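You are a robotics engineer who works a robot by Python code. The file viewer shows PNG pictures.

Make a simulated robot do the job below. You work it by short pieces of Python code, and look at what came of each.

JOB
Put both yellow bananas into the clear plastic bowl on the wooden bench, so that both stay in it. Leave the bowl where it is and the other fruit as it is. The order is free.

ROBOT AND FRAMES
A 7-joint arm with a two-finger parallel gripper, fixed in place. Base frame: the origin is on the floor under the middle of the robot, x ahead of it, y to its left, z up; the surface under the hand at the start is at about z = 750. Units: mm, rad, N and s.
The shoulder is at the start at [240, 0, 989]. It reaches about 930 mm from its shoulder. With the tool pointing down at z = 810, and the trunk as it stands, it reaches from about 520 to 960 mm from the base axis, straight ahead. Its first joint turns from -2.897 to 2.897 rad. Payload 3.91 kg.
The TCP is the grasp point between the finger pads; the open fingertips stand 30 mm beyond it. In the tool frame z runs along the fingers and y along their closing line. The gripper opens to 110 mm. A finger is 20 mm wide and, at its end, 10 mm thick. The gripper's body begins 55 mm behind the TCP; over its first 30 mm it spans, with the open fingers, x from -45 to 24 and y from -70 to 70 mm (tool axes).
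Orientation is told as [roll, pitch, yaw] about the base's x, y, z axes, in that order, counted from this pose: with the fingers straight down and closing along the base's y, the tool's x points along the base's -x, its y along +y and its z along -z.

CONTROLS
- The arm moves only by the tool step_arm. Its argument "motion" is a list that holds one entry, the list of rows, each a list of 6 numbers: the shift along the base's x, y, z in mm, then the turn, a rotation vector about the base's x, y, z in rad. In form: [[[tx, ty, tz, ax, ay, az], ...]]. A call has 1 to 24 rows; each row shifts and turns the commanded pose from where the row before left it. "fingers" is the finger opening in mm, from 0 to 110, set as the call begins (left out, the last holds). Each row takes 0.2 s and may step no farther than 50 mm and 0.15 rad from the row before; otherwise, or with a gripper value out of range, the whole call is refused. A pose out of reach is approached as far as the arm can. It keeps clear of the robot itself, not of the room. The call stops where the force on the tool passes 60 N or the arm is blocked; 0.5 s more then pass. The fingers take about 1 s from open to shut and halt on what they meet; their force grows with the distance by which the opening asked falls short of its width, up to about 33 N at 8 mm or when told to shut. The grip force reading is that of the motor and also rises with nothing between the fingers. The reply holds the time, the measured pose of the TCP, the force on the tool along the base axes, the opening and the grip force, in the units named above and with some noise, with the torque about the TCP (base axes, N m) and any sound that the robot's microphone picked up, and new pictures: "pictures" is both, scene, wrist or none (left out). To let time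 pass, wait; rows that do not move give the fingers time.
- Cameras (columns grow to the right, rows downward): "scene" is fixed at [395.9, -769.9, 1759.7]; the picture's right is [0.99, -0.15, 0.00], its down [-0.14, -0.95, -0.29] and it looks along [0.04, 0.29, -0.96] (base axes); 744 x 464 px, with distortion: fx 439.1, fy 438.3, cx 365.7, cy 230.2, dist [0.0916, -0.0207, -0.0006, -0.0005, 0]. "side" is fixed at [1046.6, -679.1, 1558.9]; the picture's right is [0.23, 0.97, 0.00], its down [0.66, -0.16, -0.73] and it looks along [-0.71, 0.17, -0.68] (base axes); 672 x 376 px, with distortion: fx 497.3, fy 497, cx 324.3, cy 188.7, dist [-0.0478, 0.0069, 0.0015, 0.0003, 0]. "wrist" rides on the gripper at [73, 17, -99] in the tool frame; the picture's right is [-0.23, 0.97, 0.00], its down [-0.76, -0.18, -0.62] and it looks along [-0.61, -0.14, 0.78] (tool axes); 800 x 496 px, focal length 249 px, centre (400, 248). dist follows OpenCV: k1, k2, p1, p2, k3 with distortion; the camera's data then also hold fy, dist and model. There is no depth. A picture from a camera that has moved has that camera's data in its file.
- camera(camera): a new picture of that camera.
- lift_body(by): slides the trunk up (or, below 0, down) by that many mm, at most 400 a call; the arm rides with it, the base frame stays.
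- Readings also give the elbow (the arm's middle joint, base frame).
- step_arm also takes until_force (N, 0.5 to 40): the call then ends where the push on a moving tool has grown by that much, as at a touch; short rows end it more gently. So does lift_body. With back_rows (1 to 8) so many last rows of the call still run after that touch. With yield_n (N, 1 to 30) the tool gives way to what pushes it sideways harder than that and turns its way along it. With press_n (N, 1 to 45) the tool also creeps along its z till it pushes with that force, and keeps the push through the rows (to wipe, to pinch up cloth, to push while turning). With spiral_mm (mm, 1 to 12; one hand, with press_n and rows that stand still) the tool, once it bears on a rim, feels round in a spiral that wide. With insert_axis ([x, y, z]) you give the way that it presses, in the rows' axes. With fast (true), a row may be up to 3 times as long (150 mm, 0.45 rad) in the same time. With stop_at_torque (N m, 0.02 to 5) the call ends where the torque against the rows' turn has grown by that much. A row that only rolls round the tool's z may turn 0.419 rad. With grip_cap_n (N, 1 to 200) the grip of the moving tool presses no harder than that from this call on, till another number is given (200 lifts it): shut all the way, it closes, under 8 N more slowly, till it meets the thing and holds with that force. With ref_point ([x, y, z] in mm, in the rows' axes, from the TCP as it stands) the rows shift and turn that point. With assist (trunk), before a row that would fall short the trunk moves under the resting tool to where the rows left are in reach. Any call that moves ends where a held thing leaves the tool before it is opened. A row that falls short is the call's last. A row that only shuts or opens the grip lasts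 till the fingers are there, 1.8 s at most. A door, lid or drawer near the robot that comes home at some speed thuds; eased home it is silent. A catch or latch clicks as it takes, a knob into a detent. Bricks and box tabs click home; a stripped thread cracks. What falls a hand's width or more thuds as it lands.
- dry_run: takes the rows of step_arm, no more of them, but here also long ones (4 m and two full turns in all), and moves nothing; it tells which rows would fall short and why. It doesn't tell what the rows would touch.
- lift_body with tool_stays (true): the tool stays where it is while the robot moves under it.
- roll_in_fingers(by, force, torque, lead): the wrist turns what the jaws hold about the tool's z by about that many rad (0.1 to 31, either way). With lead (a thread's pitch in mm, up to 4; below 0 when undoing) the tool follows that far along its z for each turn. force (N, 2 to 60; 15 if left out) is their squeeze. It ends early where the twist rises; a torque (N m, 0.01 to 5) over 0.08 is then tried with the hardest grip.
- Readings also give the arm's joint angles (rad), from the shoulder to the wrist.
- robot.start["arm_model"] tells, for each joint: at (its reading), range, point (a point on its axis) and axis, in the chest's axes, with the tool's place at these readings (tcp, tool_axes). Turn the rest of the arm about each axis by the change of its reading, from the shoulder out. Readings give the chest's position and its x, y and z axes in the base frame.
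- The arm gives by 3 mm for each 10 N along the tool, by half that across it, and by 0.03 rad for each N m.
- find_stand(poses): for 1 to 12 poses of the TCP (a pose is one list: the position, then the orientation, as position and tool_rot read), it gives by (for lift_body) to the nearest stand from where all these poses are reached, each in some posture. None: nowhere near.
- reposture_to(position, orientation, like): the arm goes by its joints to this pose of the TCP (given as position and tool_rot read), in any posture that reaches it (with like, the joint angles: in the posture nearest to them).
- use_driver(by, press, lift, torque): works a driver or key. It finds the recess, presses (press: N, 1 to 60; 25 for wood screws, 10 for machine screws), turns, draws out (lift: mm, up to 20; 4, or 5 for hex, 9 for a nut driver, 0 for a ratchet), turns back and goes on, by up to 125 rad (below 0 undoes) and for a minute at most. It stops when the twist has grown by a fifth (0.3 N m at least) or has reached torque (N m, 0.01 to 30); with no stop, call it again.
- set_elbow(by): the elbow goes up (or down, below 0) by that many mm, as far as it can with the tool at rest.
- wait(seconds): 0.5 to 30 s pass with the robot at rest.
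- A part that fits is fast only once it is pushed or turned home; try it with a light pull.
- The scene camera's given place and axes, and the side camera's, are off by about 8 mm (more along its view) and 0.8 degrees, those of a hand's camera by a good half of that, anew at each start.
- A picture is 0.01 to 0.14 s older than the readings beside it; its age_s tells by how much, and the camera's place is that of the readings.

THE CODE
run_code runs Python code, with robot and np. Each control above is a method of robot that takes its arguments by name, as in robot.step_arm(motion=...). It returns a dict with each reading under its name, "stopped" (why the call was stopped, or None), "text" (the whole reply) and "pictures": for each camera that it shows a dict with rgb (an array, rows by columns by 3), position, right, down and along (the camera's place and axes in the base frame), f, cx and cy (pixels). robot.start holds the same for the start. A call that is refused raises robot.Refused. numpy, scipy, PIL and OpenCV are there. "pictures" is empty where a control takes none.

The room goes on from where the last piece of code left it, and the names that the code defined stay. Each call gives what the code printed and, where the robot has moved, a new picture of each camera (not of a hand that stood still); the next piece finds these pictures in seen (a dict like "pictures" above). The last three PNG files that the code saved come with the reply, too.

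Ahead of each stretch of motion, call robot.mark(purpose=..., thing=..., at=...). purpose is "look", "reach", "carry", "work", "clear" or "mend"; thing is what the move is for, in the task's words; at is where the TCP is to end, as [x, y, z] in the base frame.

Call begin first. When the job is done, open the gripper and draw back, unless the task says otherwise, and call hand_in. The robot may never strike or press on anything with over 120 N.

Request:
begin()

```text
The code runs in /workdir/runs/start0.
t: 0.0
position: [343.8, -314.8, 1144.0]
tool_rot: [-0.002, -0.001, -0.001]
wrist_force: [0.1, -0.8, 0.3]
torque: [-0.04, 0.01, 0.0]
grip_width: 110.1
grasp_force: 0.0
joint angles: [0.138, 2.047, 0.867, 1.85, 0.846, 2.011, 0.806]
elbow: [542.7, -66.0, 1177.1]
trunk travel left (down, up): [-504.0, 178.0]
chest position: [139.6, -0.0, 989.8]
chest axes: [[1.0, 0.0002, 0.0], [-0.0002, 1.0, 0.0], [0.0, 0.0, 1.0]]
at 0 s; pictures: scene, wrist, side
```

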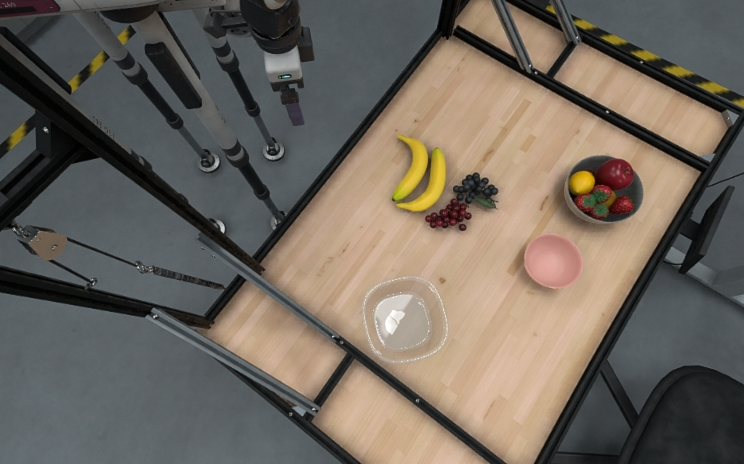

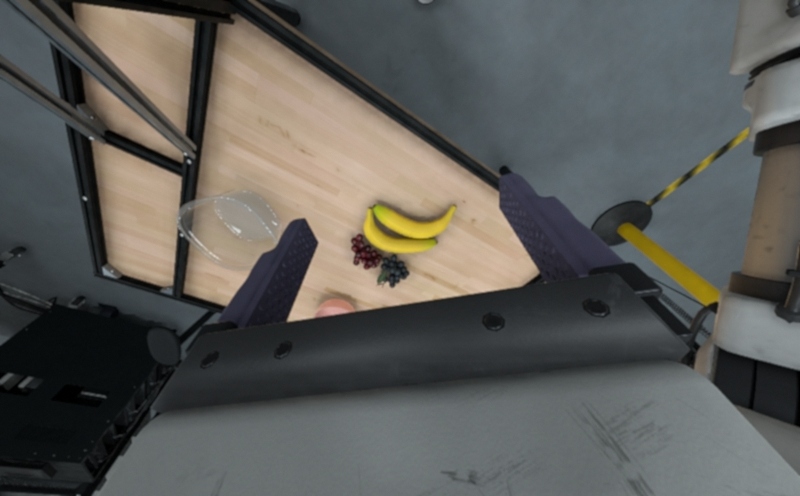

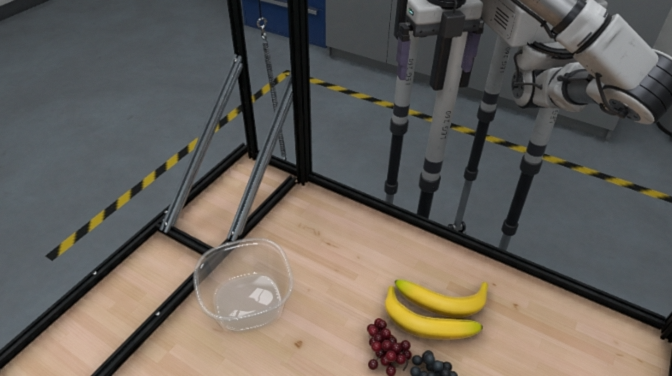

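```python
import cv2
from PIL import Image
print(robot.start.keys())
print(robot.start['arm_model'])
P=robot.start['pictures']
for k,v in P.items():
    print(k,{a:(b if a!='rgb' else b.shape) for a,b in v.items()})
def crop(pic,box,s,name):
    im=Image.fromarray(pic['rgb']).crop(box)
    im=im.resize((int(im.width*s),int(im.height*s)),Image.BICUBIC); im.save(name)
crop(P['scene'],(340,110,520,250),6,'a.png')
crop(P['side'],(340,256,520,376),6,'b.png')
crop(P['wrist'],(330,180,480,300),7,'c.png')
```

```text
dict_keys(['stopped', 'text', 't', 'position', 'tool_rot', 'wrist_force', 'torque', 'grip_width', 'grasp_force', 'joint angles', 'elbow', 'trunk travel left (down, up)', 'chest position', 'chest axes', 'pictures', 'arm_model'])
{'at': [0.13788, 2.04727, 0.86795, 1.85092, 0.84718, 2.00992, 0.80687], 'range': [[-2.86234, 2.86234], [-1.15192, 2.16421], [-2.56563, 2.56563], [0.03491, 2.56563], [-2.86234, 2.86234], [-2.00713, 2.00713], [-3.00197, 3.00197]], 'point': [[100.0, 0.0, 100.0], [100.0, 0.0, 0.0], [195.1, -13.2, 49.5], [402.8, -69.2, 185.4], [356.6, -155.6, 255.5], [203.3, -315.5, 359.6], [203.3, -315.6, 289.6]], 'axis': [[0.0, 0.0, -1.0], [-0.1375, -0.9905, 0.0], [0.8802, -0.1222, 0.4586], [0.2577, -0.6884, -0.678], [-0.6264, -0.6534, 0.4252], [0.722, -0.6919, 0.0004], [0.0002, -0.0003, -1.0]], 'slides': [False, False, False, False, False, False, False], 'tcp': [203.3, -315.6, 154.6], 'tool_axes': [[-1.0, 0.0001, -0.0002], [0.0001, 1.0, -0.0003], [0.0002, -0.0003, -1.0]]}
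scene {'position': array([ 395.9, -769.9, 1759.7]), 'right': array([ 0.9892, -0.1462,  0.    ]), 'down': array([-0.14  , -0.9472, -0.2884]), 'along': array([ 0.0422,  0.2853, -0.9575]), 'f': 439.1, 'cx': 365.7, 'cy': 230.2, 'fy': 438.3, 'dist': array([ 0.0916, -0.0207, -0.0006, -0.0005,  0.    ]), 'model': 'radial', 'age_s': 0.042, 'rgb': (464, 744, 3)}
wrist {'position': array([ 270.7, -299.2, 1243.8]), 'right': array([2.272e-01, 9.739e-01, 3.000e-04]), 'down': array([ 0.7621, -0.1779,  0.6226]), 'along': array([ 0.6064, -0.1412, -0.7825]), 'f': 249.2, 'cx': 400.0, 'cy': 248.0, 'age_s': 0.038, 'rgb': (496, 800, 3)}
side {'position': array([1046.6, -679.1, 1558.9]), 'right': array([0.2308, 0.973 , 0.    ]), 'down': array([ 0.6649, -0.1577, -0.7301]), 'along': array([-0.7104,  0.1685, -0.6834]), 'f': 497.3, 'cx': 324.3, 'cy': 188.7, 'fy': 497.0, 'dist': array([-0.0478,  0.0069,  0.0015,  0.0003,  0.    ]), 'model': 'radial', 'age_s': 0.037, 'rgb': (376, 672, 3)}
at 0 s; pictures: a.png, b.png, c.png
```

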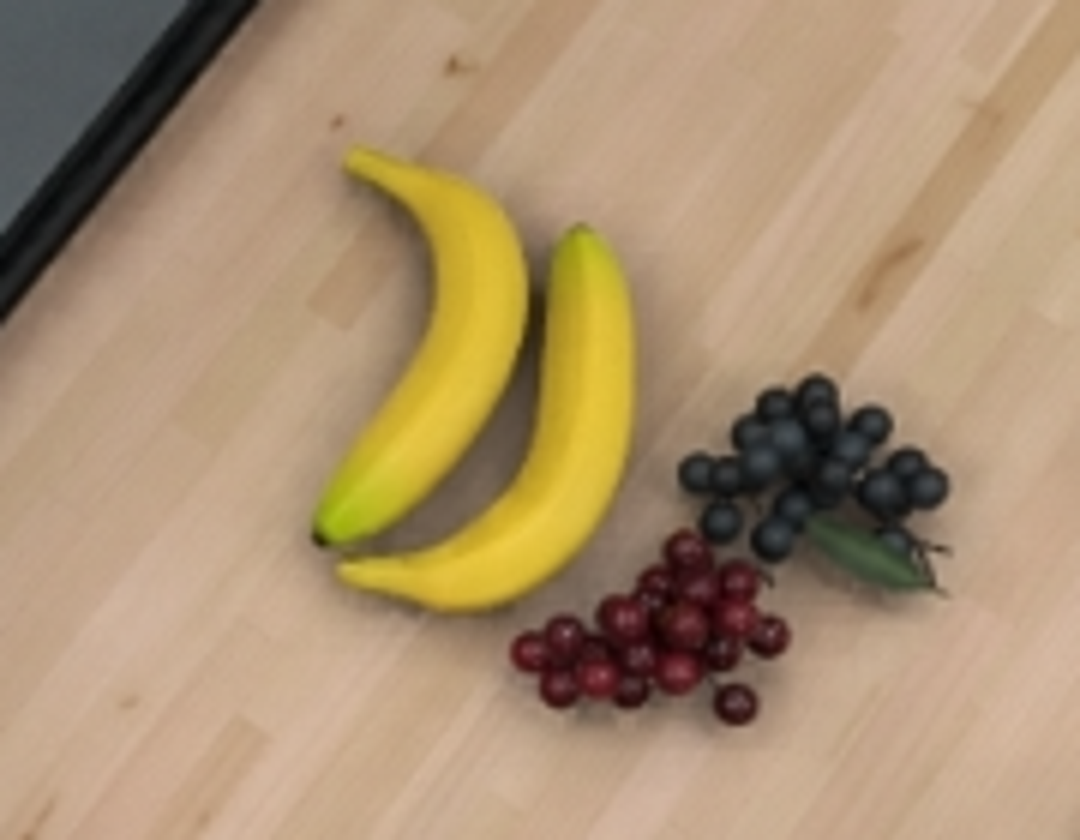

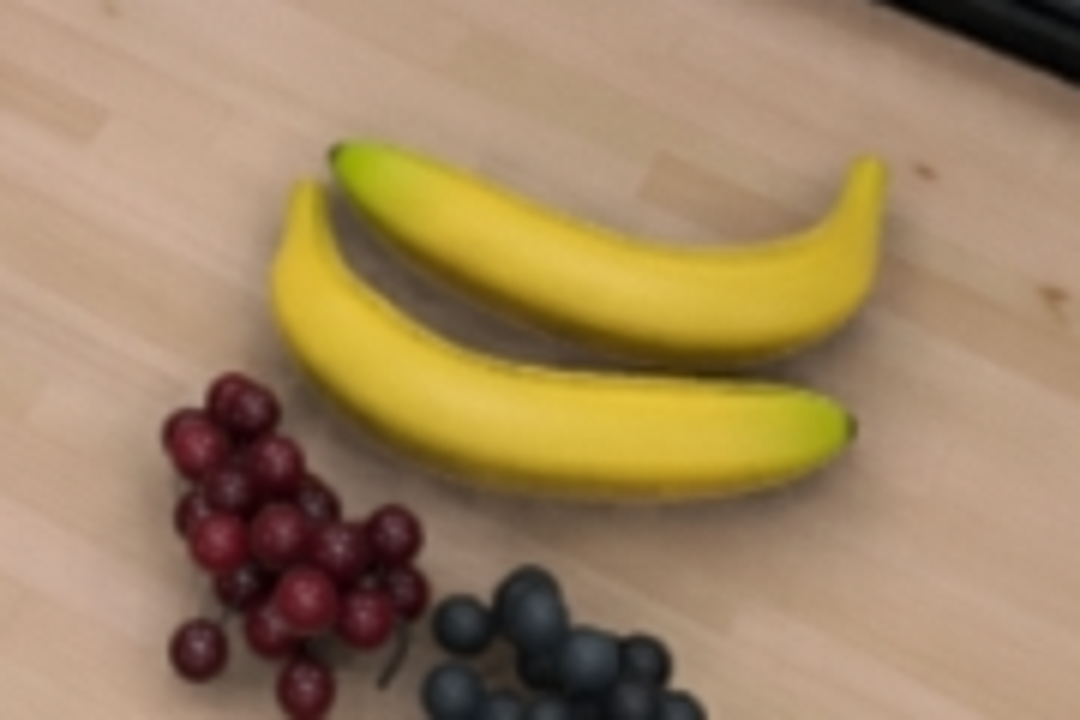

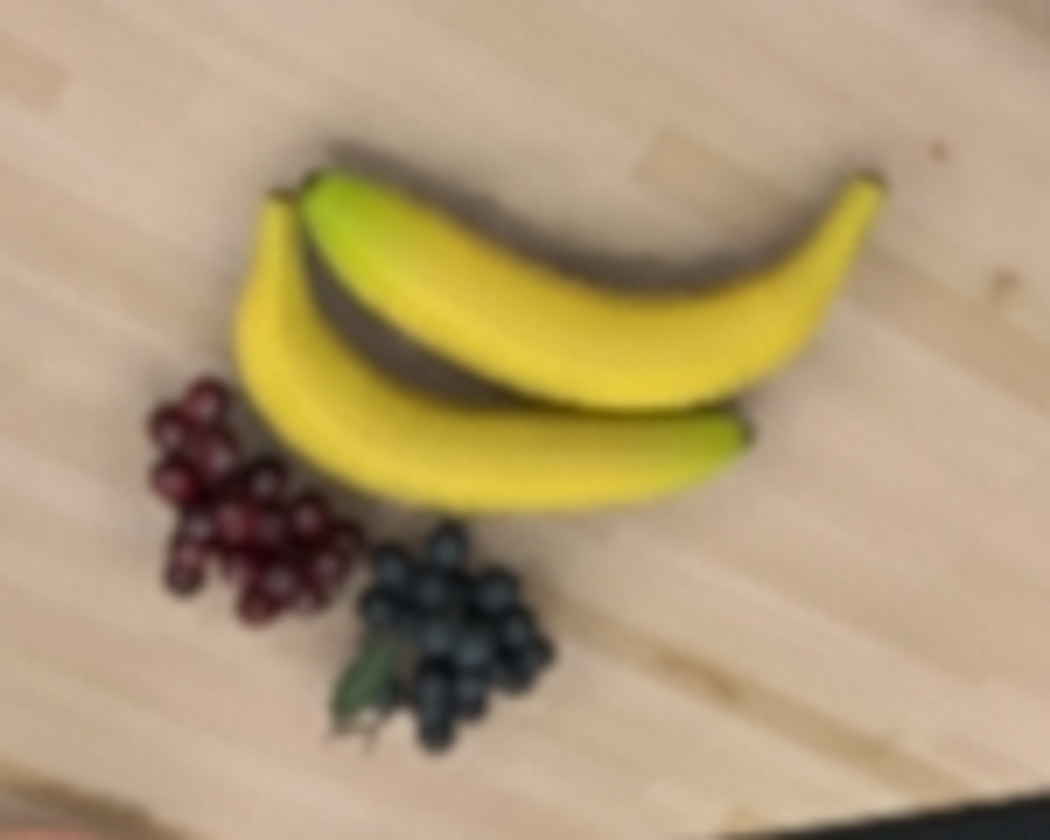

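```python
def ray(pic,uv):
    K=np.array([[pic['f'],0,pic['cx']],[0,pic.get('fy',pic['f']),pic['cy']],[0,0,1.]])
    d=np.array(pic.get('dist',np.zeros(5)),float)
    x,y=cv2.undistortPoints(np.array([[uv]],float),K,d)[0,0]
    v=pic['right']*x+pic['down']*y+pic['along']
    return np.array(pic['position'],float),v/np.linalg.norm(v)
def onz(pic,uv,z):
    o,v=ray(pic,uv); return o+v*(z-o[2])/v[2]
def proj(pic,X):
    X=np.atleast_2d(np.array(X,float))-pic['position']
    c=np.stack([X@pic['right'],X@pic['down'],X@pic['along']],1)
    K=np.array([[pic['f'],0,pic['cx']],[0,pic.get('fy',pic['f']),pic['cy']],[0,0,1.]])
    d=np.array(pic.get('dist',np.zeros(5)),float)
    return cv2.projectPoints(c,np.zeros(3),np.zeros(3),K,d)[0][:,0]
def tri(obs):
    A=np.zeros((3,3));b=np.zeros(3);rs=[]
    for pic,uv in obs:
        o,v=ray(pic,uv);M=np.eye(3)-np.outer(v,v);A+=M;b+=M@o;rs.append((o,M))
    X=np.linalg.solve(A,b)
    return X,[np.linalg.norm(M@(X-o)) for o,M in rs]
def un(box,s,p): return ((p[0]+.5)/s-.5+box[0],(p[1]+.5)/s-.5+box[1])
sa=lambda p:un((340,110),6,p); sb=lambda p:un((340,256),6,p); sc=lambda p:un((330,180),7,p)
F={'knot1':((338,123),(924,171),(937,151)),'knot2':((456,66),(1054,296),(1003,284)),
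'Atip':((319,538),(335,153),(309,183)),'Astem':((349,158),(871,158),(873,182)),
'Btip':((582,228),(853,428),(749,433)),'Bstem':((338,572),(306,183),(279,197)),'grape':((735,704),(198,650),(184,573)),
'plank':((307,302),(637,192),(634,170))}
np.set_printoptions(precision=1,suppress=True)
for k,(a,b,c) in F.items():
    obs=[(P['scene'],sa(a)),(P['side'],sb(b)),(P['wrist'],sc(c))]
    X,r=tri(obs);print(k,X,np.array(r),tri(obs[:2])[0],tri(obs[1:])[0],tri(obs[::2])[0])
crop(P['scene'],(330,250,480,390),6,'a.png')
crop(P['side'],(170,215,320,345),7,'b.png')
crop(P['wrist'],(160,170,310,290),7,'c.png')
```

```text
knot1 [ 555.2 -220.2  755.3] [2.3 1.2 3.1] [ 555.5 -218.2  754.7] [ 555.2 -221.   754.2] [ 553.2 -222.   759.5]
knot2 [ 609.3 -202.2  755.5] [3.1 1.1 3.5] [ 609.7 -199.8  754.8] [ 609.5 -203.3  754.2] [ 606.8 -204.2  760.3]
Atip [ 513.7 -410.9  771.6] [2.9 0.9 2.8] [ 514.9 -410.1  772.5] [ 513.  -412.1  770. ] [ 512.4 -410.9  774.8]
Astem [ 554.6 -242.5  767.7] [1.4 1.4 2.8] [ 555.3 -241.5  768.4] [ 554.1 -242.9  767. ] [ 553.8 -243.6  768.9]
Btip [ 643.7 -291.7  767.3] [4.1 0.9 4.6] [ 645.  -290.1  768.7] [ 643.2 -293.1  765.3] [ 641.7 -292.6  770.7]
Bstem [ 519.3 -423.   765.8] [2.1 0.7 2.7] [ 520.7 -422.5  767.3] [ 518.4 -423.6  764.7] [ 518.7 -423.4  767.1]
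grape [ 663.6 -503.2  764.2] [5.  1.4 4.9] [ 665.6 -501.9  766.6] [ 662.6 -505.4  761.5] [ 661.4 -502.7  767.9]
plank [ 535.  -310.2  757.6] [12.3  7.9  6.2] [ 530.6 -300.1  741.6] [ 540.1 -315.3  753.5] [ 523.5 -313.9  786.4]
at 0 s; pictures: a.png, b.png, c.png
```

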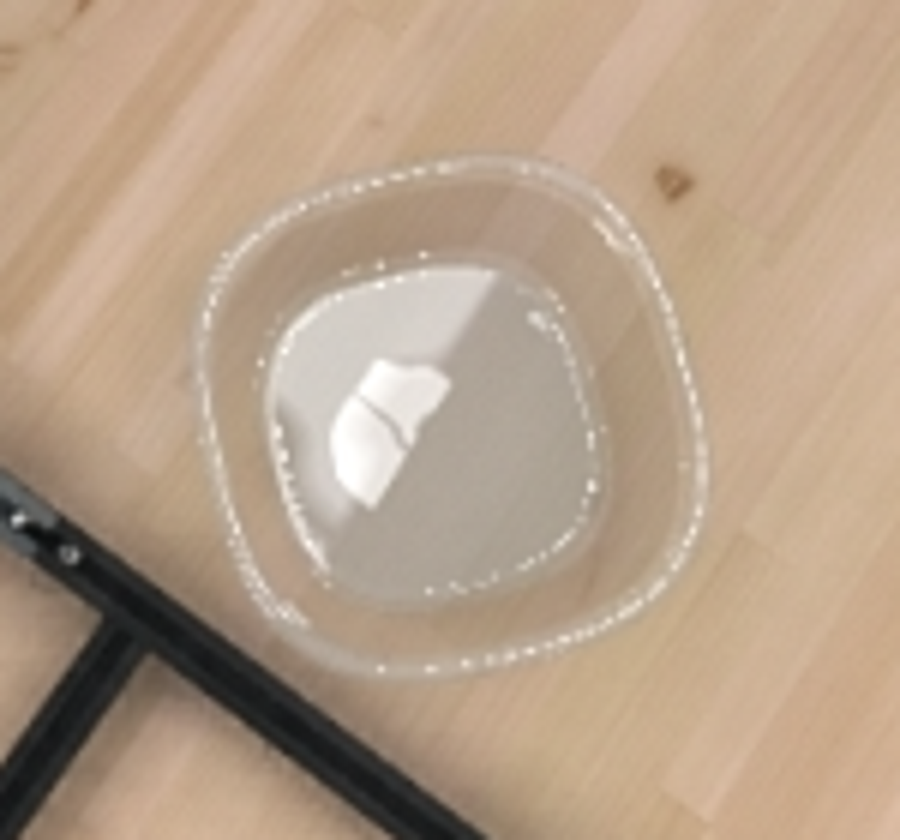

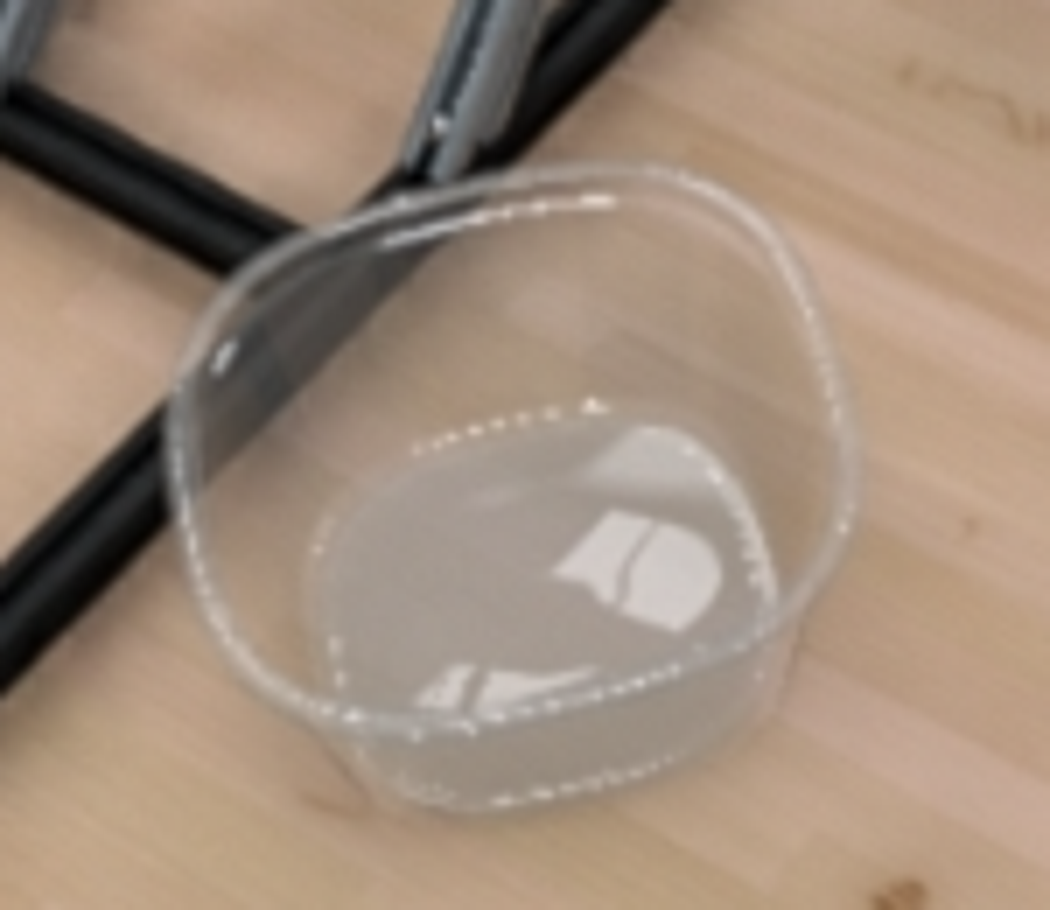

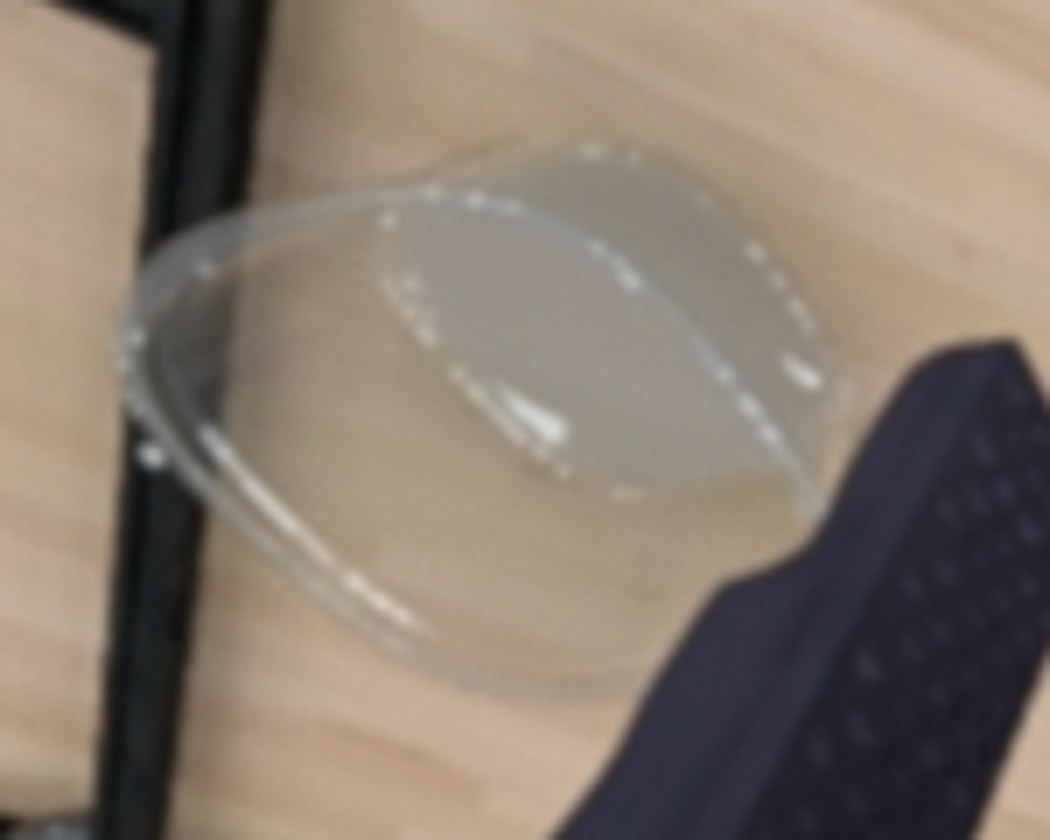

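```python
from scipy.optimize import least_squares
rim={'scene':[un((330,250),6,p) for p in [(480,160),(380,182),(290,212),(225,262),(203,350),(213,460),(245,560),(290,635),(380,672),(500,660),(600,630),(670,580),(703,490),(688,370),(645,260),(575,182)]],
'side':[un((170,215),7,p) for p in [(620,170),(500,183),(400,205),(290,250),(200,340),(177,440),(195,570),(250,675),(350,720),(470,722),(600,695),(720,655),(810,595),(848,500),(828,380),(790,260),(710,187)]],
'wrist':[un((160,170),7,p) for p in [(430,190),(300,212),(180,250),(130,340),(170,450),(280,560),(400,650),(540,695),(630,690),(800,480),(725,375),(630,278),(520,208)]]}
flo={'scene':[un((330,250),6,p) for p in [(440,262),(350,278),(290,315),(265,400),(283,500),(325,580),(400,605),(500,592),(575,550),(603,470),(585,370),(540,290)]],
'side':[un((170,215),7,p) for p in [(600,405),(500,420),(420,447),(335,510),(315,590),(340,710),(400,790),(480,808),(600,785),(700,750),(770,690),(775,600),(745,500),(690,425)]],
'wrist':[un((160,170),7,p) for p in [(600,145),(700,190),(790,285),(838,390),(790,465),(640,493),(550,468),(460,378),(390,290),(390,215),(480,175)]]}
def se(p,X):
    cx,cy,z,a,th,n=p
    d=X[:,:2]-[cx,cy];u=d@[np.cos(th),np.sin(th)];v=d@[-np.sin(th),np.cos(th)]
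    return (abs(u)**n+abs(v)**n)**(1/n)-a
def fit(D,pics,z0):
    def res(p): return np.concatenate([se(p,np.array([onz(pics[k],q,p[2]) for q in v])) for k,v in D.items()])
    r=least_squares(res,[500,-700,z0,80,0.1,3]);return r.x,np.std(r.fun)
np.set_printoptions(precision=2,suppress=True)
print(fit(rim,P,830));print(fit(flo,P,760))
for ks in (('scene','side'),('side','wrist'),('scene','wrist')):
    print(ks,fit({k:rim[k] for k in ks},P,830),fit({k:flo[k] for k in ks},P,760))
def ortho(pic,z,x0,x1,y0,y1,s,name=None,step=20):
    xs=np.arange(x0,x1,1/s);ys=np.arange(y1,y0,-1/s)
    X,Y=np.meshgrid(xs,ys)
    Q=np.stack([X,Y,np.full_like(X,z)],-1)-pic['position']
    a=Q@pic['right']/(Q@pic['along']);b=Q@pic['down']/(Q@pic['along'])
    k1,k2,p1,p2,k3=pic.get('dist',np.zeros(5));r2=a*a+b*b;g=1+k1*r2+k2*r2*r2
    u=(a*g+2*p1*a*b+p2*(r2+2*a*a))*pic['f']+pic['cx'];v=(b*g+p1*(r2+2*b*b)+2*p2*a*b)*pic.get('fy',pic['f'])+pic['cy']
    im=cv2.remap(np.ascontiguousarray(pic['rgb']),u.astype('f4'),v.astype('f4'),cv2.INTER_CUBIC)
    ov=im.copy()
    for x in range(x0,x1,step):
        cv2.line(ov,(int((x-x0)*s),0),(int((x-x0)*s),im.shape[0]),(0,0,255),1)
    for y in range(y0,y1,step):
        cv2.line(ov,(0,int((y1-y)*s)),(im.shape[1],int((y1-y)*s)),(0,0,255),1)
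    im=cv2.addWeighted(im,.75,ov,.25,0)
    for x in range(x0,x1,step): cv2.putText(im,str(x),(int((x-x0)*s)+2,12),0,.4,(0,0,160),1)
    for y in range(y0,y1,step): cv2.putText(im,str(y),(2,int((y1-y)*s)-2),0,.4,(0,0,160),1)
    if name: Image.fromarray(im).save(name)
    return im
for k,n in zip(('scene','side','wrist'),'abc'): ortho(P[k],770,460,740,-500,-220,3.5,n+'.png')
```

```text
(array([ 485.05, -696.  ,  837.56,   83.32,    0.07,    2.9 ]), np.float64(2.6550074326716433))
(array([ 484.7 , -695.76,  762.96,   60.76,    0.06,    3.02]), np.float64(2.6532232167595713))
('scene', 'side') (array([ 487.95, -695.14,  840.58,   82.61,    0.07,    2.86]), np.float64(0.9888806544778977)) (array([ 487.83, -694.79,  766.5 ,   60.39,    0.06,    2.89]), np.float64(0.8817069369499131))
('side', 'wrist') (array([ 483.07, -698.11,  835.81,   83.89,    0.05,    2.89]), np.float64(2.0054797913934164)) (array([ 482.68, -697.61,  760.9 ,   61.07,    0.07,    3.08]), np.float64(2.0524358074437017))
('scene', 'wrist') (array([ 484.2 , -695.38,  838.91,   83.12,    0.08,    2.93]), np.float64(3.1967595953189356)) (array([ 483.82, -695.31,  764.53,   60.65,    0.05,    3.05]), np.float64(3.2057395912527062))
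at 0 s; pictures: a.png, b.png, c.png
```

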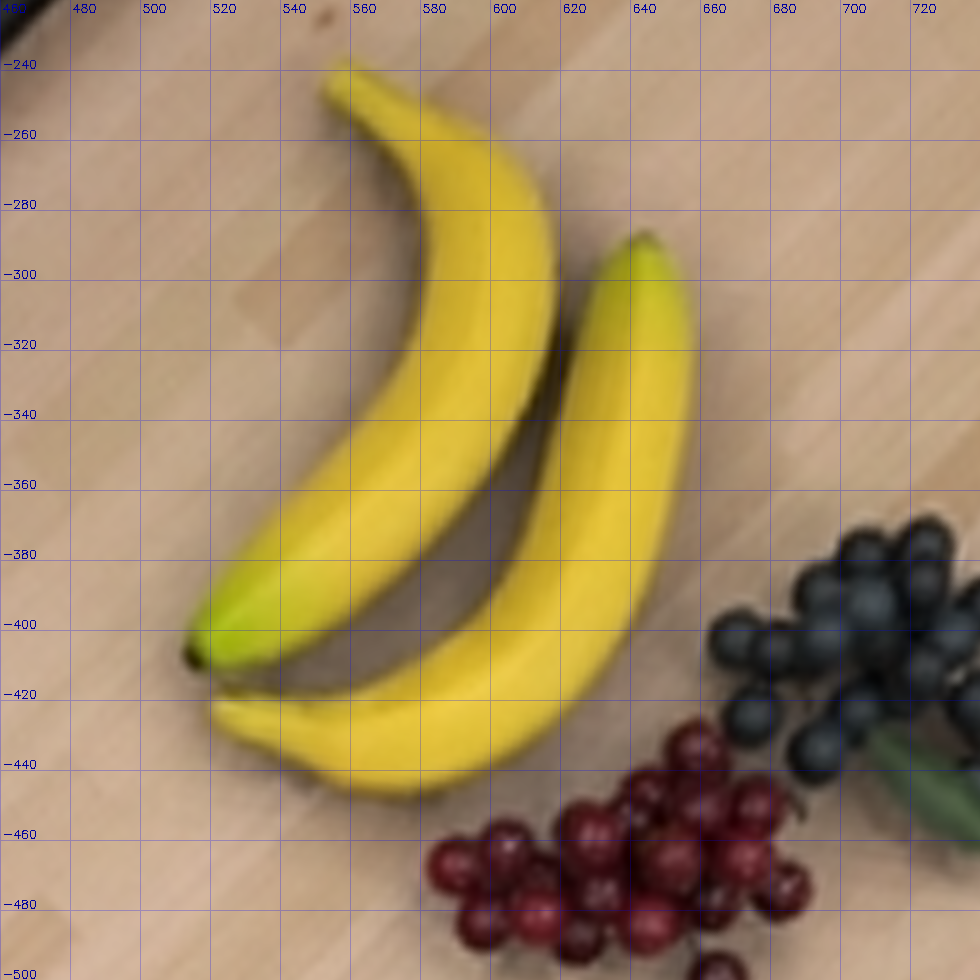

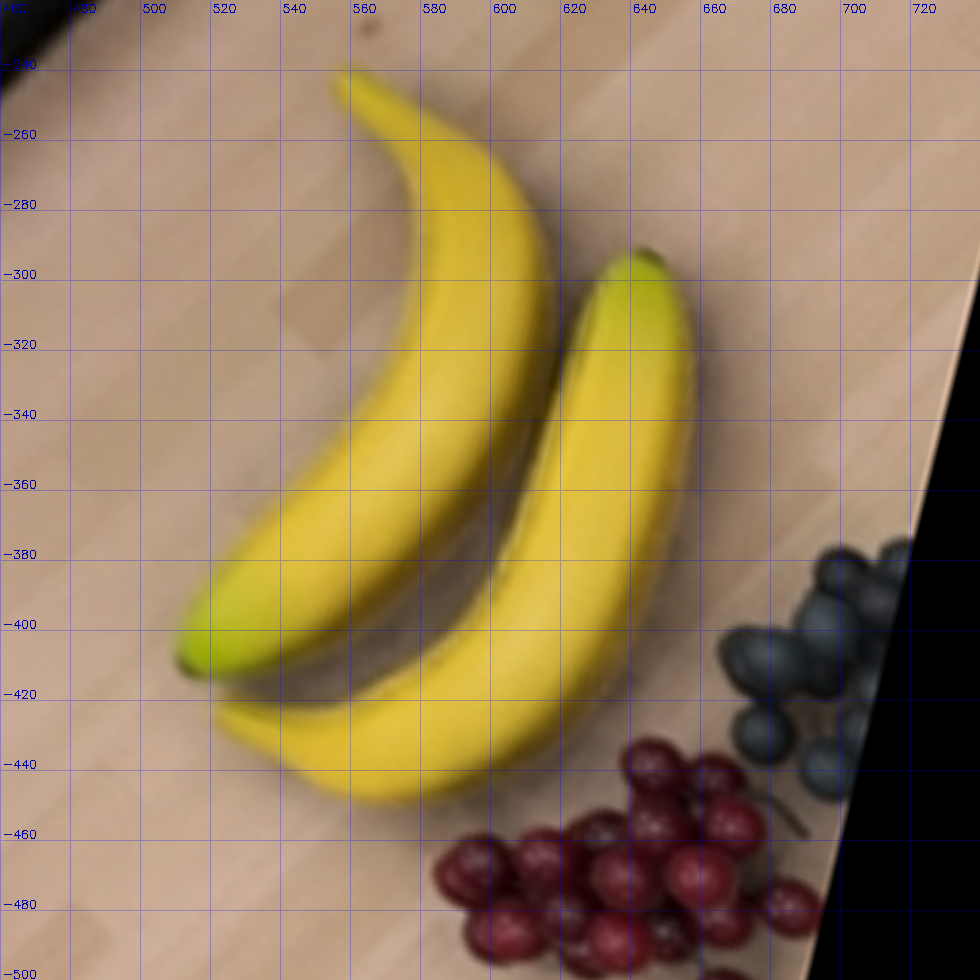

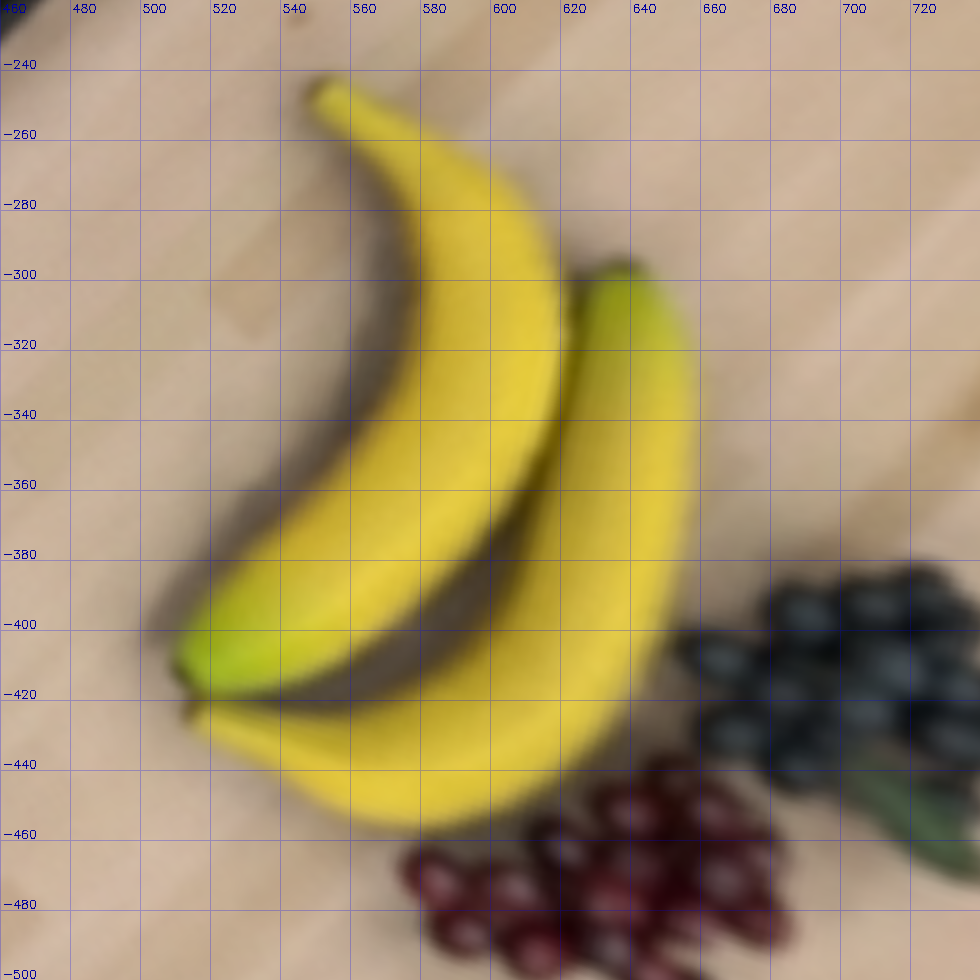

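```python
S,D,W=P['scene'],P['side'],P['wrist']
print('brace foot',tri([(S,(338,340)),(D,(233,238)),(W,(190,155))]))
print('brace top',tri([(S,(200,238)),(D,(291,80))]))
print('post foot',onz(S,(258,268),775),onz(D,(303,180),775))
print('far post foot',onz(S,(445,35),775),'far brace foot',onz(S,(530,71),775))
print('rail',onz(S,(420,400),775),onz(S,(500,460),775),onz(S,(350,140),775))
crop(S,(220,0,360,140),7,'a.png')
crop(D,(340,0,672,200),3.5,'b.png')
crop(W,(180,130,720,380),2.2,'c.png')
```

```text
brace foot (array([ 336.84, -710.54,  776.43]), [np.float64(7.6330634828196855), np.float64(4.479461570815136), np.float64(6.123008591717511)])
brace top (array([ 144.58, -529.64, 1020.37]), [np.float64(7.459244606079243), np.float64(7.4592446060794755)])
post foot [ 184.46 -529.59  775.  ] [ 191.03 -527.63  775.  ]
far post foot [725.85  26.99 775.  ] far brace foot [ 918.75 -115.68  775.  ]
rail [ 496.83 -857.19  775.  ] [ 632.26 -984.96  775.  ] [ 435.02 -238.76  775.  ]
at 0 s; pictures: a.png, b.png, c.png
```

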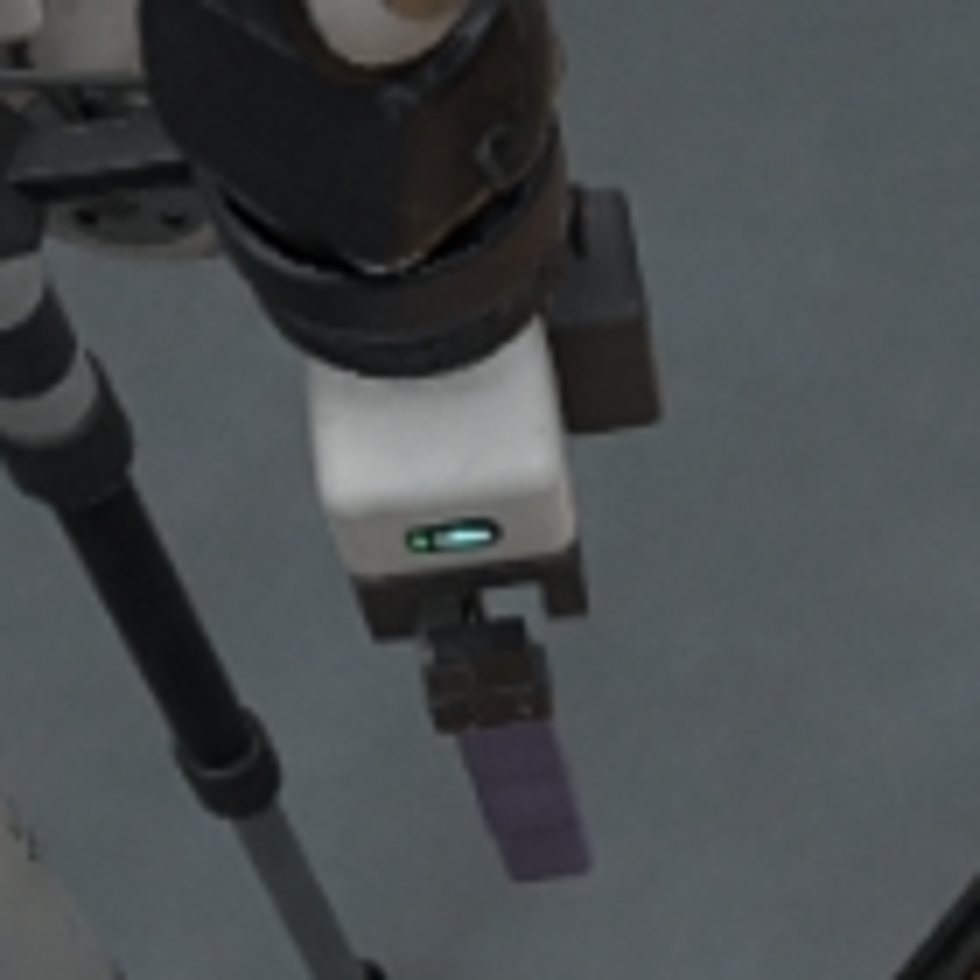

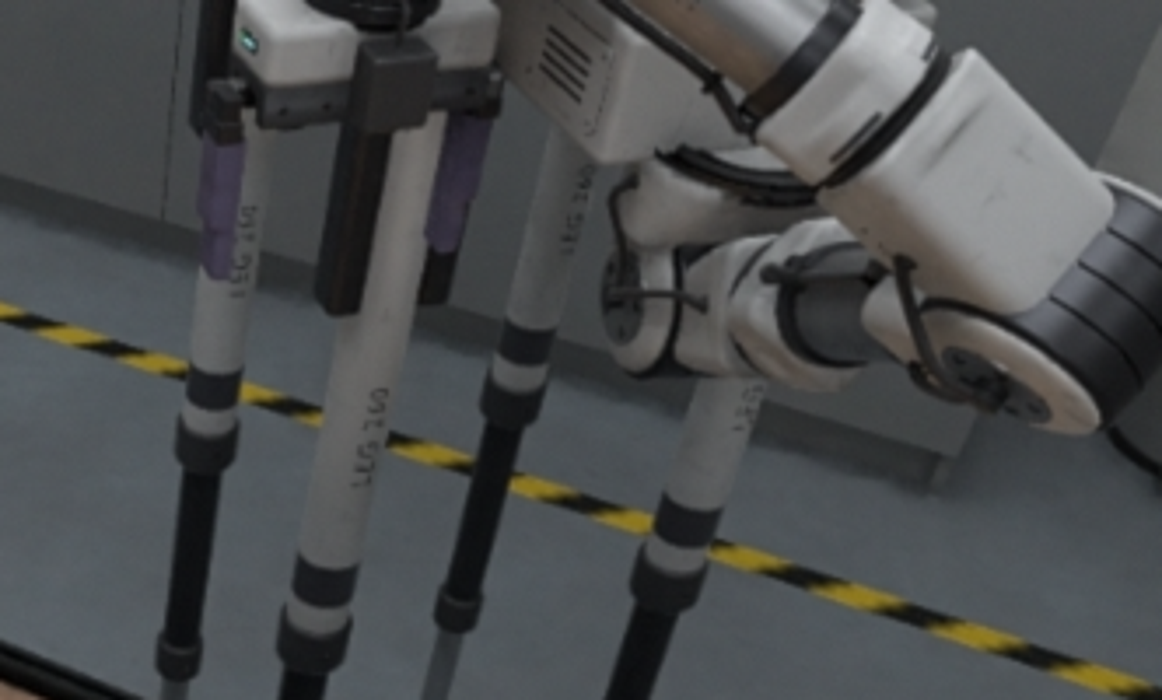

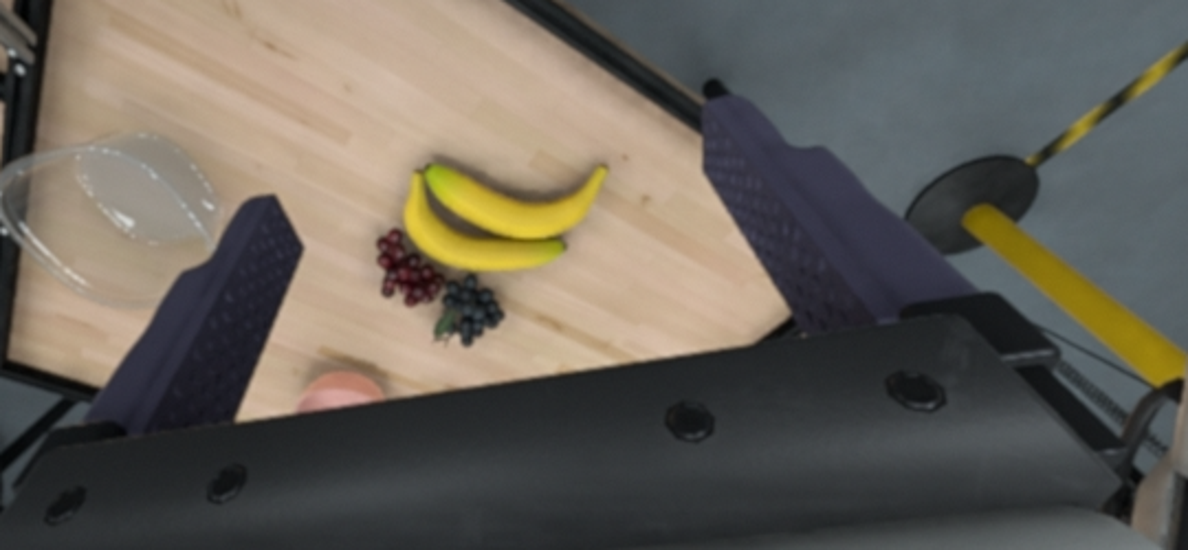

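```python
from scipy.spatial.transform import Rotation as Rot
from scipy.optimize import minimize
R0=np.diag([-1.,1,-1])
def Rtool(rpy): return Rot.from_euler('xyz',rpy).as_matrix()@R0
def rpy_of(R): return Rot.from_matrix(R@R0.T).as_euler('xyz')
p0=np.array(robot.start['position']);Rs=Rtool(robot.start['tool_rot'])
for q in [(274,195),(247,200),(212,262),(183,273),(90,415),(140,428),(703,107),(735,95),(785,142),(828,148),(975,292),(880,318)]:
    o,v=ray(W,un((180,130),2.2,q));o=Rs.T@(o-p0);v=Rs.T@v;print(q,o+v*(10-o[0])/v[0])
ZT=752
def chain(L):
    L=np.array(L,float);t=np.linspace(0,len(L)-1,2*len(L)-1)
    L=np.stack([np.interp(t,np.arange(len(L)),L[:,i]) for i in range(3)],1)
    return np.c_[L[:,:2],np.full(len(L),ZT+17.)],L[:,2]
Bc,Br=chain([(643,-294,4),(643,-303,11),(641,-320,16),(637,-340,18),(632,-360,18.5),(626,-380,19),(617,-400,19),(603,-417,18),(585,-428,16.5),(565,-433,13.5),(548,-430,9),(535,-427,6),(523,-423,4.5)])
Ac,Ar=chain([(516,-409,4),(523,-403,11),(538,-390,16),(554,-376,18),(570,-359,18.5),(583,-341,19),(594,-321,19),(599,-300,18),(597,-280,16),(588,-265,12),(575,-256,8),(565,-249,6),(557,-244,5)])
def com(c,r):
    ds=np.linalg.norm(np.gradient(c,axis=0),axis=1);w=ds*r*r;return w@c/w.sum()
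print(com(Bc,Br),com(Ac,Ar))
bowl=dict(c=np.array([485,-696.]),th=.065,zr=836.,zf=756.,ar=80.,af=59.)
def bowl_sd(X):
    # signed distance to the bowl's inner surface (positive = free)
    d=X[:,:2]-bowl['c'];th=bowl['th'];u=d@[np.cos(th),np.sin(th)];v=d@[-np.sin(th),np.cos(th)]
    rho=(abs(u)**2.9+abs(v)**2.9)**(1/2.9);z=X[:,2]
    k=(bowl['ar']-bowl['af'])/(bowl['zr']-bowl['zf'])
    wall=(bowl['af']+k*(z-bowl['zf'])-rho)/np.hypot(1,k)
    up=np.hypot(np.maximum(bowl['ar']-rho,0),z-bowl['zr'])
    return np.minimum(np.where(z>bowl['zr'],up,np.maximum(wall,z-bowl['zr'])),z-bowl['zf'])
def hand(w):
    f=[(x,s*(w/2+t),z) for x in(-10,10) for s in(-1,1) for z,t in((30,0),(30,10),(0,15),(-25,15),(-55,15))]
    b=[(x,y,z) for x in(-45,-10,24) for y in np.linspace(-70,70,7) for z in(-55,-85)]
    c=[(73+x,17+y,-99+z) for x in(-20,20) for y in(-25,25) for z in(-15,15)]
    return np.array(f,float),np.array(b+c,float)
def best(c,r,g,Rg,yaw0,tmax,others=None,n=30,seed=0):
    loc=(c-g)@Rg;cl=(com(c,r)-g)@Rg;f,b=hand(54);rng=np.random.default_rng(seed);out=[]
    def RR(p): return Rot.from_rotvec([p[3]/100,p[4]/100,0]).as_matrix()@Rtool([0,0,p[5]/100])
    def con(p):
        R=RR(p);X=loc@R.T+p[:3];Fp=f@R.T+p[:3]
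        o=[bowl_sd(X)-r,bowl_sd(Fp)-4,bowl_sd(b@R.T+p[:3])-10,[tmax*100-np.hypot(p[3],p[4])]]
        if others is not None:
            o.append((np.linalg.norm(X[:,None]-others[0][None],axis=2)-others[1][None]).min(1)-r)
            o.append((np.linalg.norm(Fp[:,None]-others[0][None],axis=2)-others[1][None]).min(1)-3)
        return np.concatenate(o)
    for i in range(n):
        x0=np.r_[bowl['c']+rng.normal(0,10,2),860,rng.normal(0,25,2),100*(yaw0+rng.normal(0,.7))]
        s=minimize(lambda p:(RR(p)@cl+p[:3])[2],x0,constraints={'type':'ineq','fun':con},method='SLSQP',options={'maxiter':120})
        if con(s.x).min()>-.3: out.append((s.fun,s.x,loc@RR(s.x).T+s.x[:3]))
    out.sort(key=lambda a:a[0]);u=[]
    for a in out:
        if all(np.linalg.norm(a[1]-b_[1])>12 for b_ in u):u.append(a)
    return u
gB=np.array([624,-386,ZT+34.]);RB=Rtool([0,0,np.radians(67)])
for tm in(0.01,.35,.55):
    print(tm)
    for a in best(Bc,Br,gB,RB,1.17,tm,n=14)[:4]: print(round(a[0],1),a[1],'tip',a[2][0],'stem',a[2][-1])
```

```text
(274, 195) [ 10.   -57.09  26.4 ]
(247, 200) [ 10.   -65.18  26.81]
(212, 262) [ 10.   -63.98  -0.46]
(183, 273) [ 10.   -70.41  -2.69]
(90, 415) [ 10.   -69.91 -41.58]
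(140, 428) [ 10.   -57.53 -46.17]
(703, 107) [10.   54.35 24.93]
(735, 95) [10.   62.62 27.62]
(785, 142) [10.   63.62  2.25]
(828, 148) [10.   69.42 -3.  ]
(975, 292) [ 10.    68.7  -44.79]
(880, 318) [ 10.    55.74 -46.75]
[ 614.41 -382.4   769.  ] [ 575.24 -335.94  769.  ]
0.01
841.1 [ 510.41 -718.23  857.99   -0.1     0.99  108.51] tip [ 536.91 -628.17  840.63] stem [ 406.48 -746.61  842.05]
841.1 [ 507.23 -670.59  857.99   -0.99   -0.1   265.59] tip [ 417.17 -644.09  840.63] stem [ 535.61 -774.52  842.05]
848.8 [ 478.6  -709.81  865.75    0.07    1.     29.99] tip [ 560.97 -664.95  847.96] stem [ 385.   -656.51  849.72]
848.8 [ 488.43 -701.09  865.75   -0.96   -0.26  220.83] tip [ 418.82 -638.22  847.96] stem [ 469.14 -807.06  849.72]
0.35
821.4 [ 501.83 -720.8   836.    -19.93   28.77   95.61] tip [ 531.08 -640.99  792.54] stem [ 395.28 -735.58  852.95]
821.4 [ 460.2  -712.83  836.     28.77   19.93  -61.47] tip [ 540.01 -742.08  792.54] stem [ 445.42 -606.27  852.95]
821.4 [ 509.8  -679.17  836.    -28.77  -19.93  252.69] tip [ 429.99 -649.92  792.54] stem [ 524.58 -785.73  852.95]
827.6 [ 516.56 -691.82  843.71   34.92   -2.37  150.64] tip [ 504.08 -598.46  859.31] stem [ 434.18 -749.86  802.44]
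0.55
808.5 [ 506.02 -680.04  822.72  -30.88  -41.62  256.83] tip [ 434.95 -657.7   763.02] stem [ 523.69 -784.76  846.83]
808.5 [ 500.96 -717.02  822.72  -41.62   30.88   99.76] tip [ 523.29 -645.95  763.02] stem [ 396.25 -734.69  846.83]
808.5 [ 463.98 -711.97  822.72   30.88   41.63  -57.31] tip [ 535.05 -734.29  763.02] stem [ 446.3  -607.25  846.83]
816.0 [ 512.16 -686.58  831.54   54.83   -4.35  164.5 ] tip [ 486.61 -600.2   863.16] stem [ 441.   -744.42  772.8 ]
at 0 s; pictures: none, as the robot has not moved
```

```python
import time
def settle(bodies,mu=.6,T=1.2,dt=5e-4):
    st=[]
    for c,r in bodies:
        ds=np.linalg.norm(np.gradient(c,axis=0),axis=1);w=ds*r*r;w/=w.sum();m=w@c;l=c-m
        I=sum(wi*((li@li)*np.eye(3)-np.outer(li,li)+.35*ri*ri*np.eye(3)) for wi,li,ri in zip(w,l,r))
        st.append(dict(p=m,R=np.eye(3),v=np.zeros(3),w=np.zeros(3),l=l,r=r,Ii=np.linalg.inv(I)))
    k=15000;cd=60;E=np.eye(3)*.05;mem={}
    def force(key,pen,n,vr,new):
        vn=vr@n;fn=max(k*pen-cd*vn,0);vt=vr-vn*n
        s=mem.get(key,np.zeros(3));s=s-(s@n)*n+vt*dt;ft=-k*.5*s-30*vt;a=np.linalg.norm(ft)
        if a>mu*fn: ft*=mu*fn/a;s=-ft/(k*.5)
        new[key]=s;return fn*n+ft
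    cr=lambda a,b:np.array([a[1]*b[2]-a[2]*b[1],a[2]*b[0]-a[0]*b[2],a[0]*b[1]-a[1]*b[0]])
    for it in range(int(T/dt)):
        new={}
        for b in st: b['X']=b['l']@b['R'].T+b['p'];b['F']=np.array([0,0,-9810.]);b['T']=np.zeros(3)
        for bi,b in enumerate(st):
            d=bowl_sd(b['X'])
            for i in np.where(d<b['r'])[0]:
                n=bowl_sd(b['X'][i]+E)-d[i];n/=np.linalg.norm(n);a=b['X'][i]-n*d[i]-b['p']
                f=force((bi,i),b['r'][i]-d[i],n,b['v']+cr(b['w'],a),new);b['F']+=f;b['T']+=cr(a,f)
        if len(st)>1:
            a,b=st;dv=a['X'][:,None]-b['X'][None];dd=np.linalg.norm(dv,axis=2);pen=a['r'][:,None]+b['r'][None]-dd
            for i,j in zip(*np.where(pen>0)):
                n=dv[i,j]/dd[i,j];q=a['X'][i]-n*a['r'][i];ra=q-a['p'];rb=q-b['p']
                f=force((9,i,j),pen[i,j],n,a['v']+cr(a['w'],ra)-b['v']-cr(b['w'],rb),new)
                a['F']+=f;a['T']+=cr(ra,f);b['F']-=f;b['T']-=cr(rb,f)
        mem=new
        for b in st:
            b['v']=(b['v']+b['F']*dt)*(1-2*dt);b['w']=(b['w']+b['R']@b['Ii']@b['R'].T@b['T']*dt)*(1-2*dt)
            b['p']=b['p']+b['v']*dt;b['R']=cv2.Rodrigues(b['w']*dt)[0]@b['R']
    return [(b['X'],b['r']) for b in st]
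def desc(b): return 'com %s tip %s stem %s top %.0f'%(com(*b).round(),b[0][0].round(),b[0][-1].round(),(b[0][:,2]+b[1]).max())
t=time.time()
res={}
for pre in(0,.25):
    Rg=Rtool([0,-pre,np.radians(67)]);g=np.array([624,-386,ZT+17.])-Rg[:,2]*18
    print('pre',pre,'tool z',Rg[:,2])
    for tm in(.45,.6):
        u=best(Bc,Br,g,Rg,1.1,tm,n=8);u=[a for a in u if abs(a[1][5]-105)<50]
        for a in u[:1]:
            res[pre,tm]=a;print(tm,a[1],desc((a[2],Br)))
            for mu in(.3,.9): print('   settles',mu,desc(settle([(a[2],Br)],mu,T=.7)[0]))
print(time.time()-t)
```

```text
pre 0 tool z [ 0.  0. -1.]
0.45 [ 502.09 -720.43  828.24  -27.04   35.97   95.34] com [ 488. -719.  814.] tip [ 528. -644.  776.] stem [ 397. -734.  853.] top 858
   settles 0.3 com [ 484. -721.  801.] tip [ 526. -646.  766.] stem [ 423. -734.  879.] top 884
   settles 0.9 com [ 482. -720.  803.] tip [ 515. -641.  767.] stem [ 445. -743.  893.] top 898
0.6 [ 501.35 -716.93  823.34  -40.81   31.83   99.36] com [ 487. -719.  808.] tip [ 523. -646.  763.] stem [ 396. -734.  847.] top 855
   settles 0.3 com [ 484. -721.  801.] tip [ 526. -646.  766.] stem [ 422. -733.  879.] top 883
   settles 0.9 com [ 488. -723.  803.] tip [ 527. -648.  765.] stem [ 416. -733.  871.] top 876
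pre 0.25 tool z [ 0.1   0.23 -0.97]
0.45 [ 497.99 -723.72  820.28   -6.08   32.82   90.78] com [ 484. -719.  806.] tip [ 522. -645.  764.] stem [ 398. -730.  855.] top 859
   settles 0.3 com [ 484. -721.  801.] tip [ 526. -646.  766.] stem [ 419. -732.  876.] top 881
   settles 0.9 com [ 485. -722.  802.] tip [ 526. -647.  765.] stem [ 412. -731.  870.] top 875
0.6 [ 497.99 -723.72  820.28   -6.08   32.82   90.78] com [ 484. -719.  806.] tip [ 522. -645.  764.] stem [ 398. -730.  855.] top 859
   settles 0.3 com [ 484. -721.  801.] tip [ 526. -646.  766.] stem [ 419. -732.  876.] top 881
   settles 0.9 com [ 485. -722.  802.] tip [ 526. -647.  765.] stem [ 412. -731.  870.] top 875
4.494543790817261
at 0 s; pictures: none, as the robot has not moved
```

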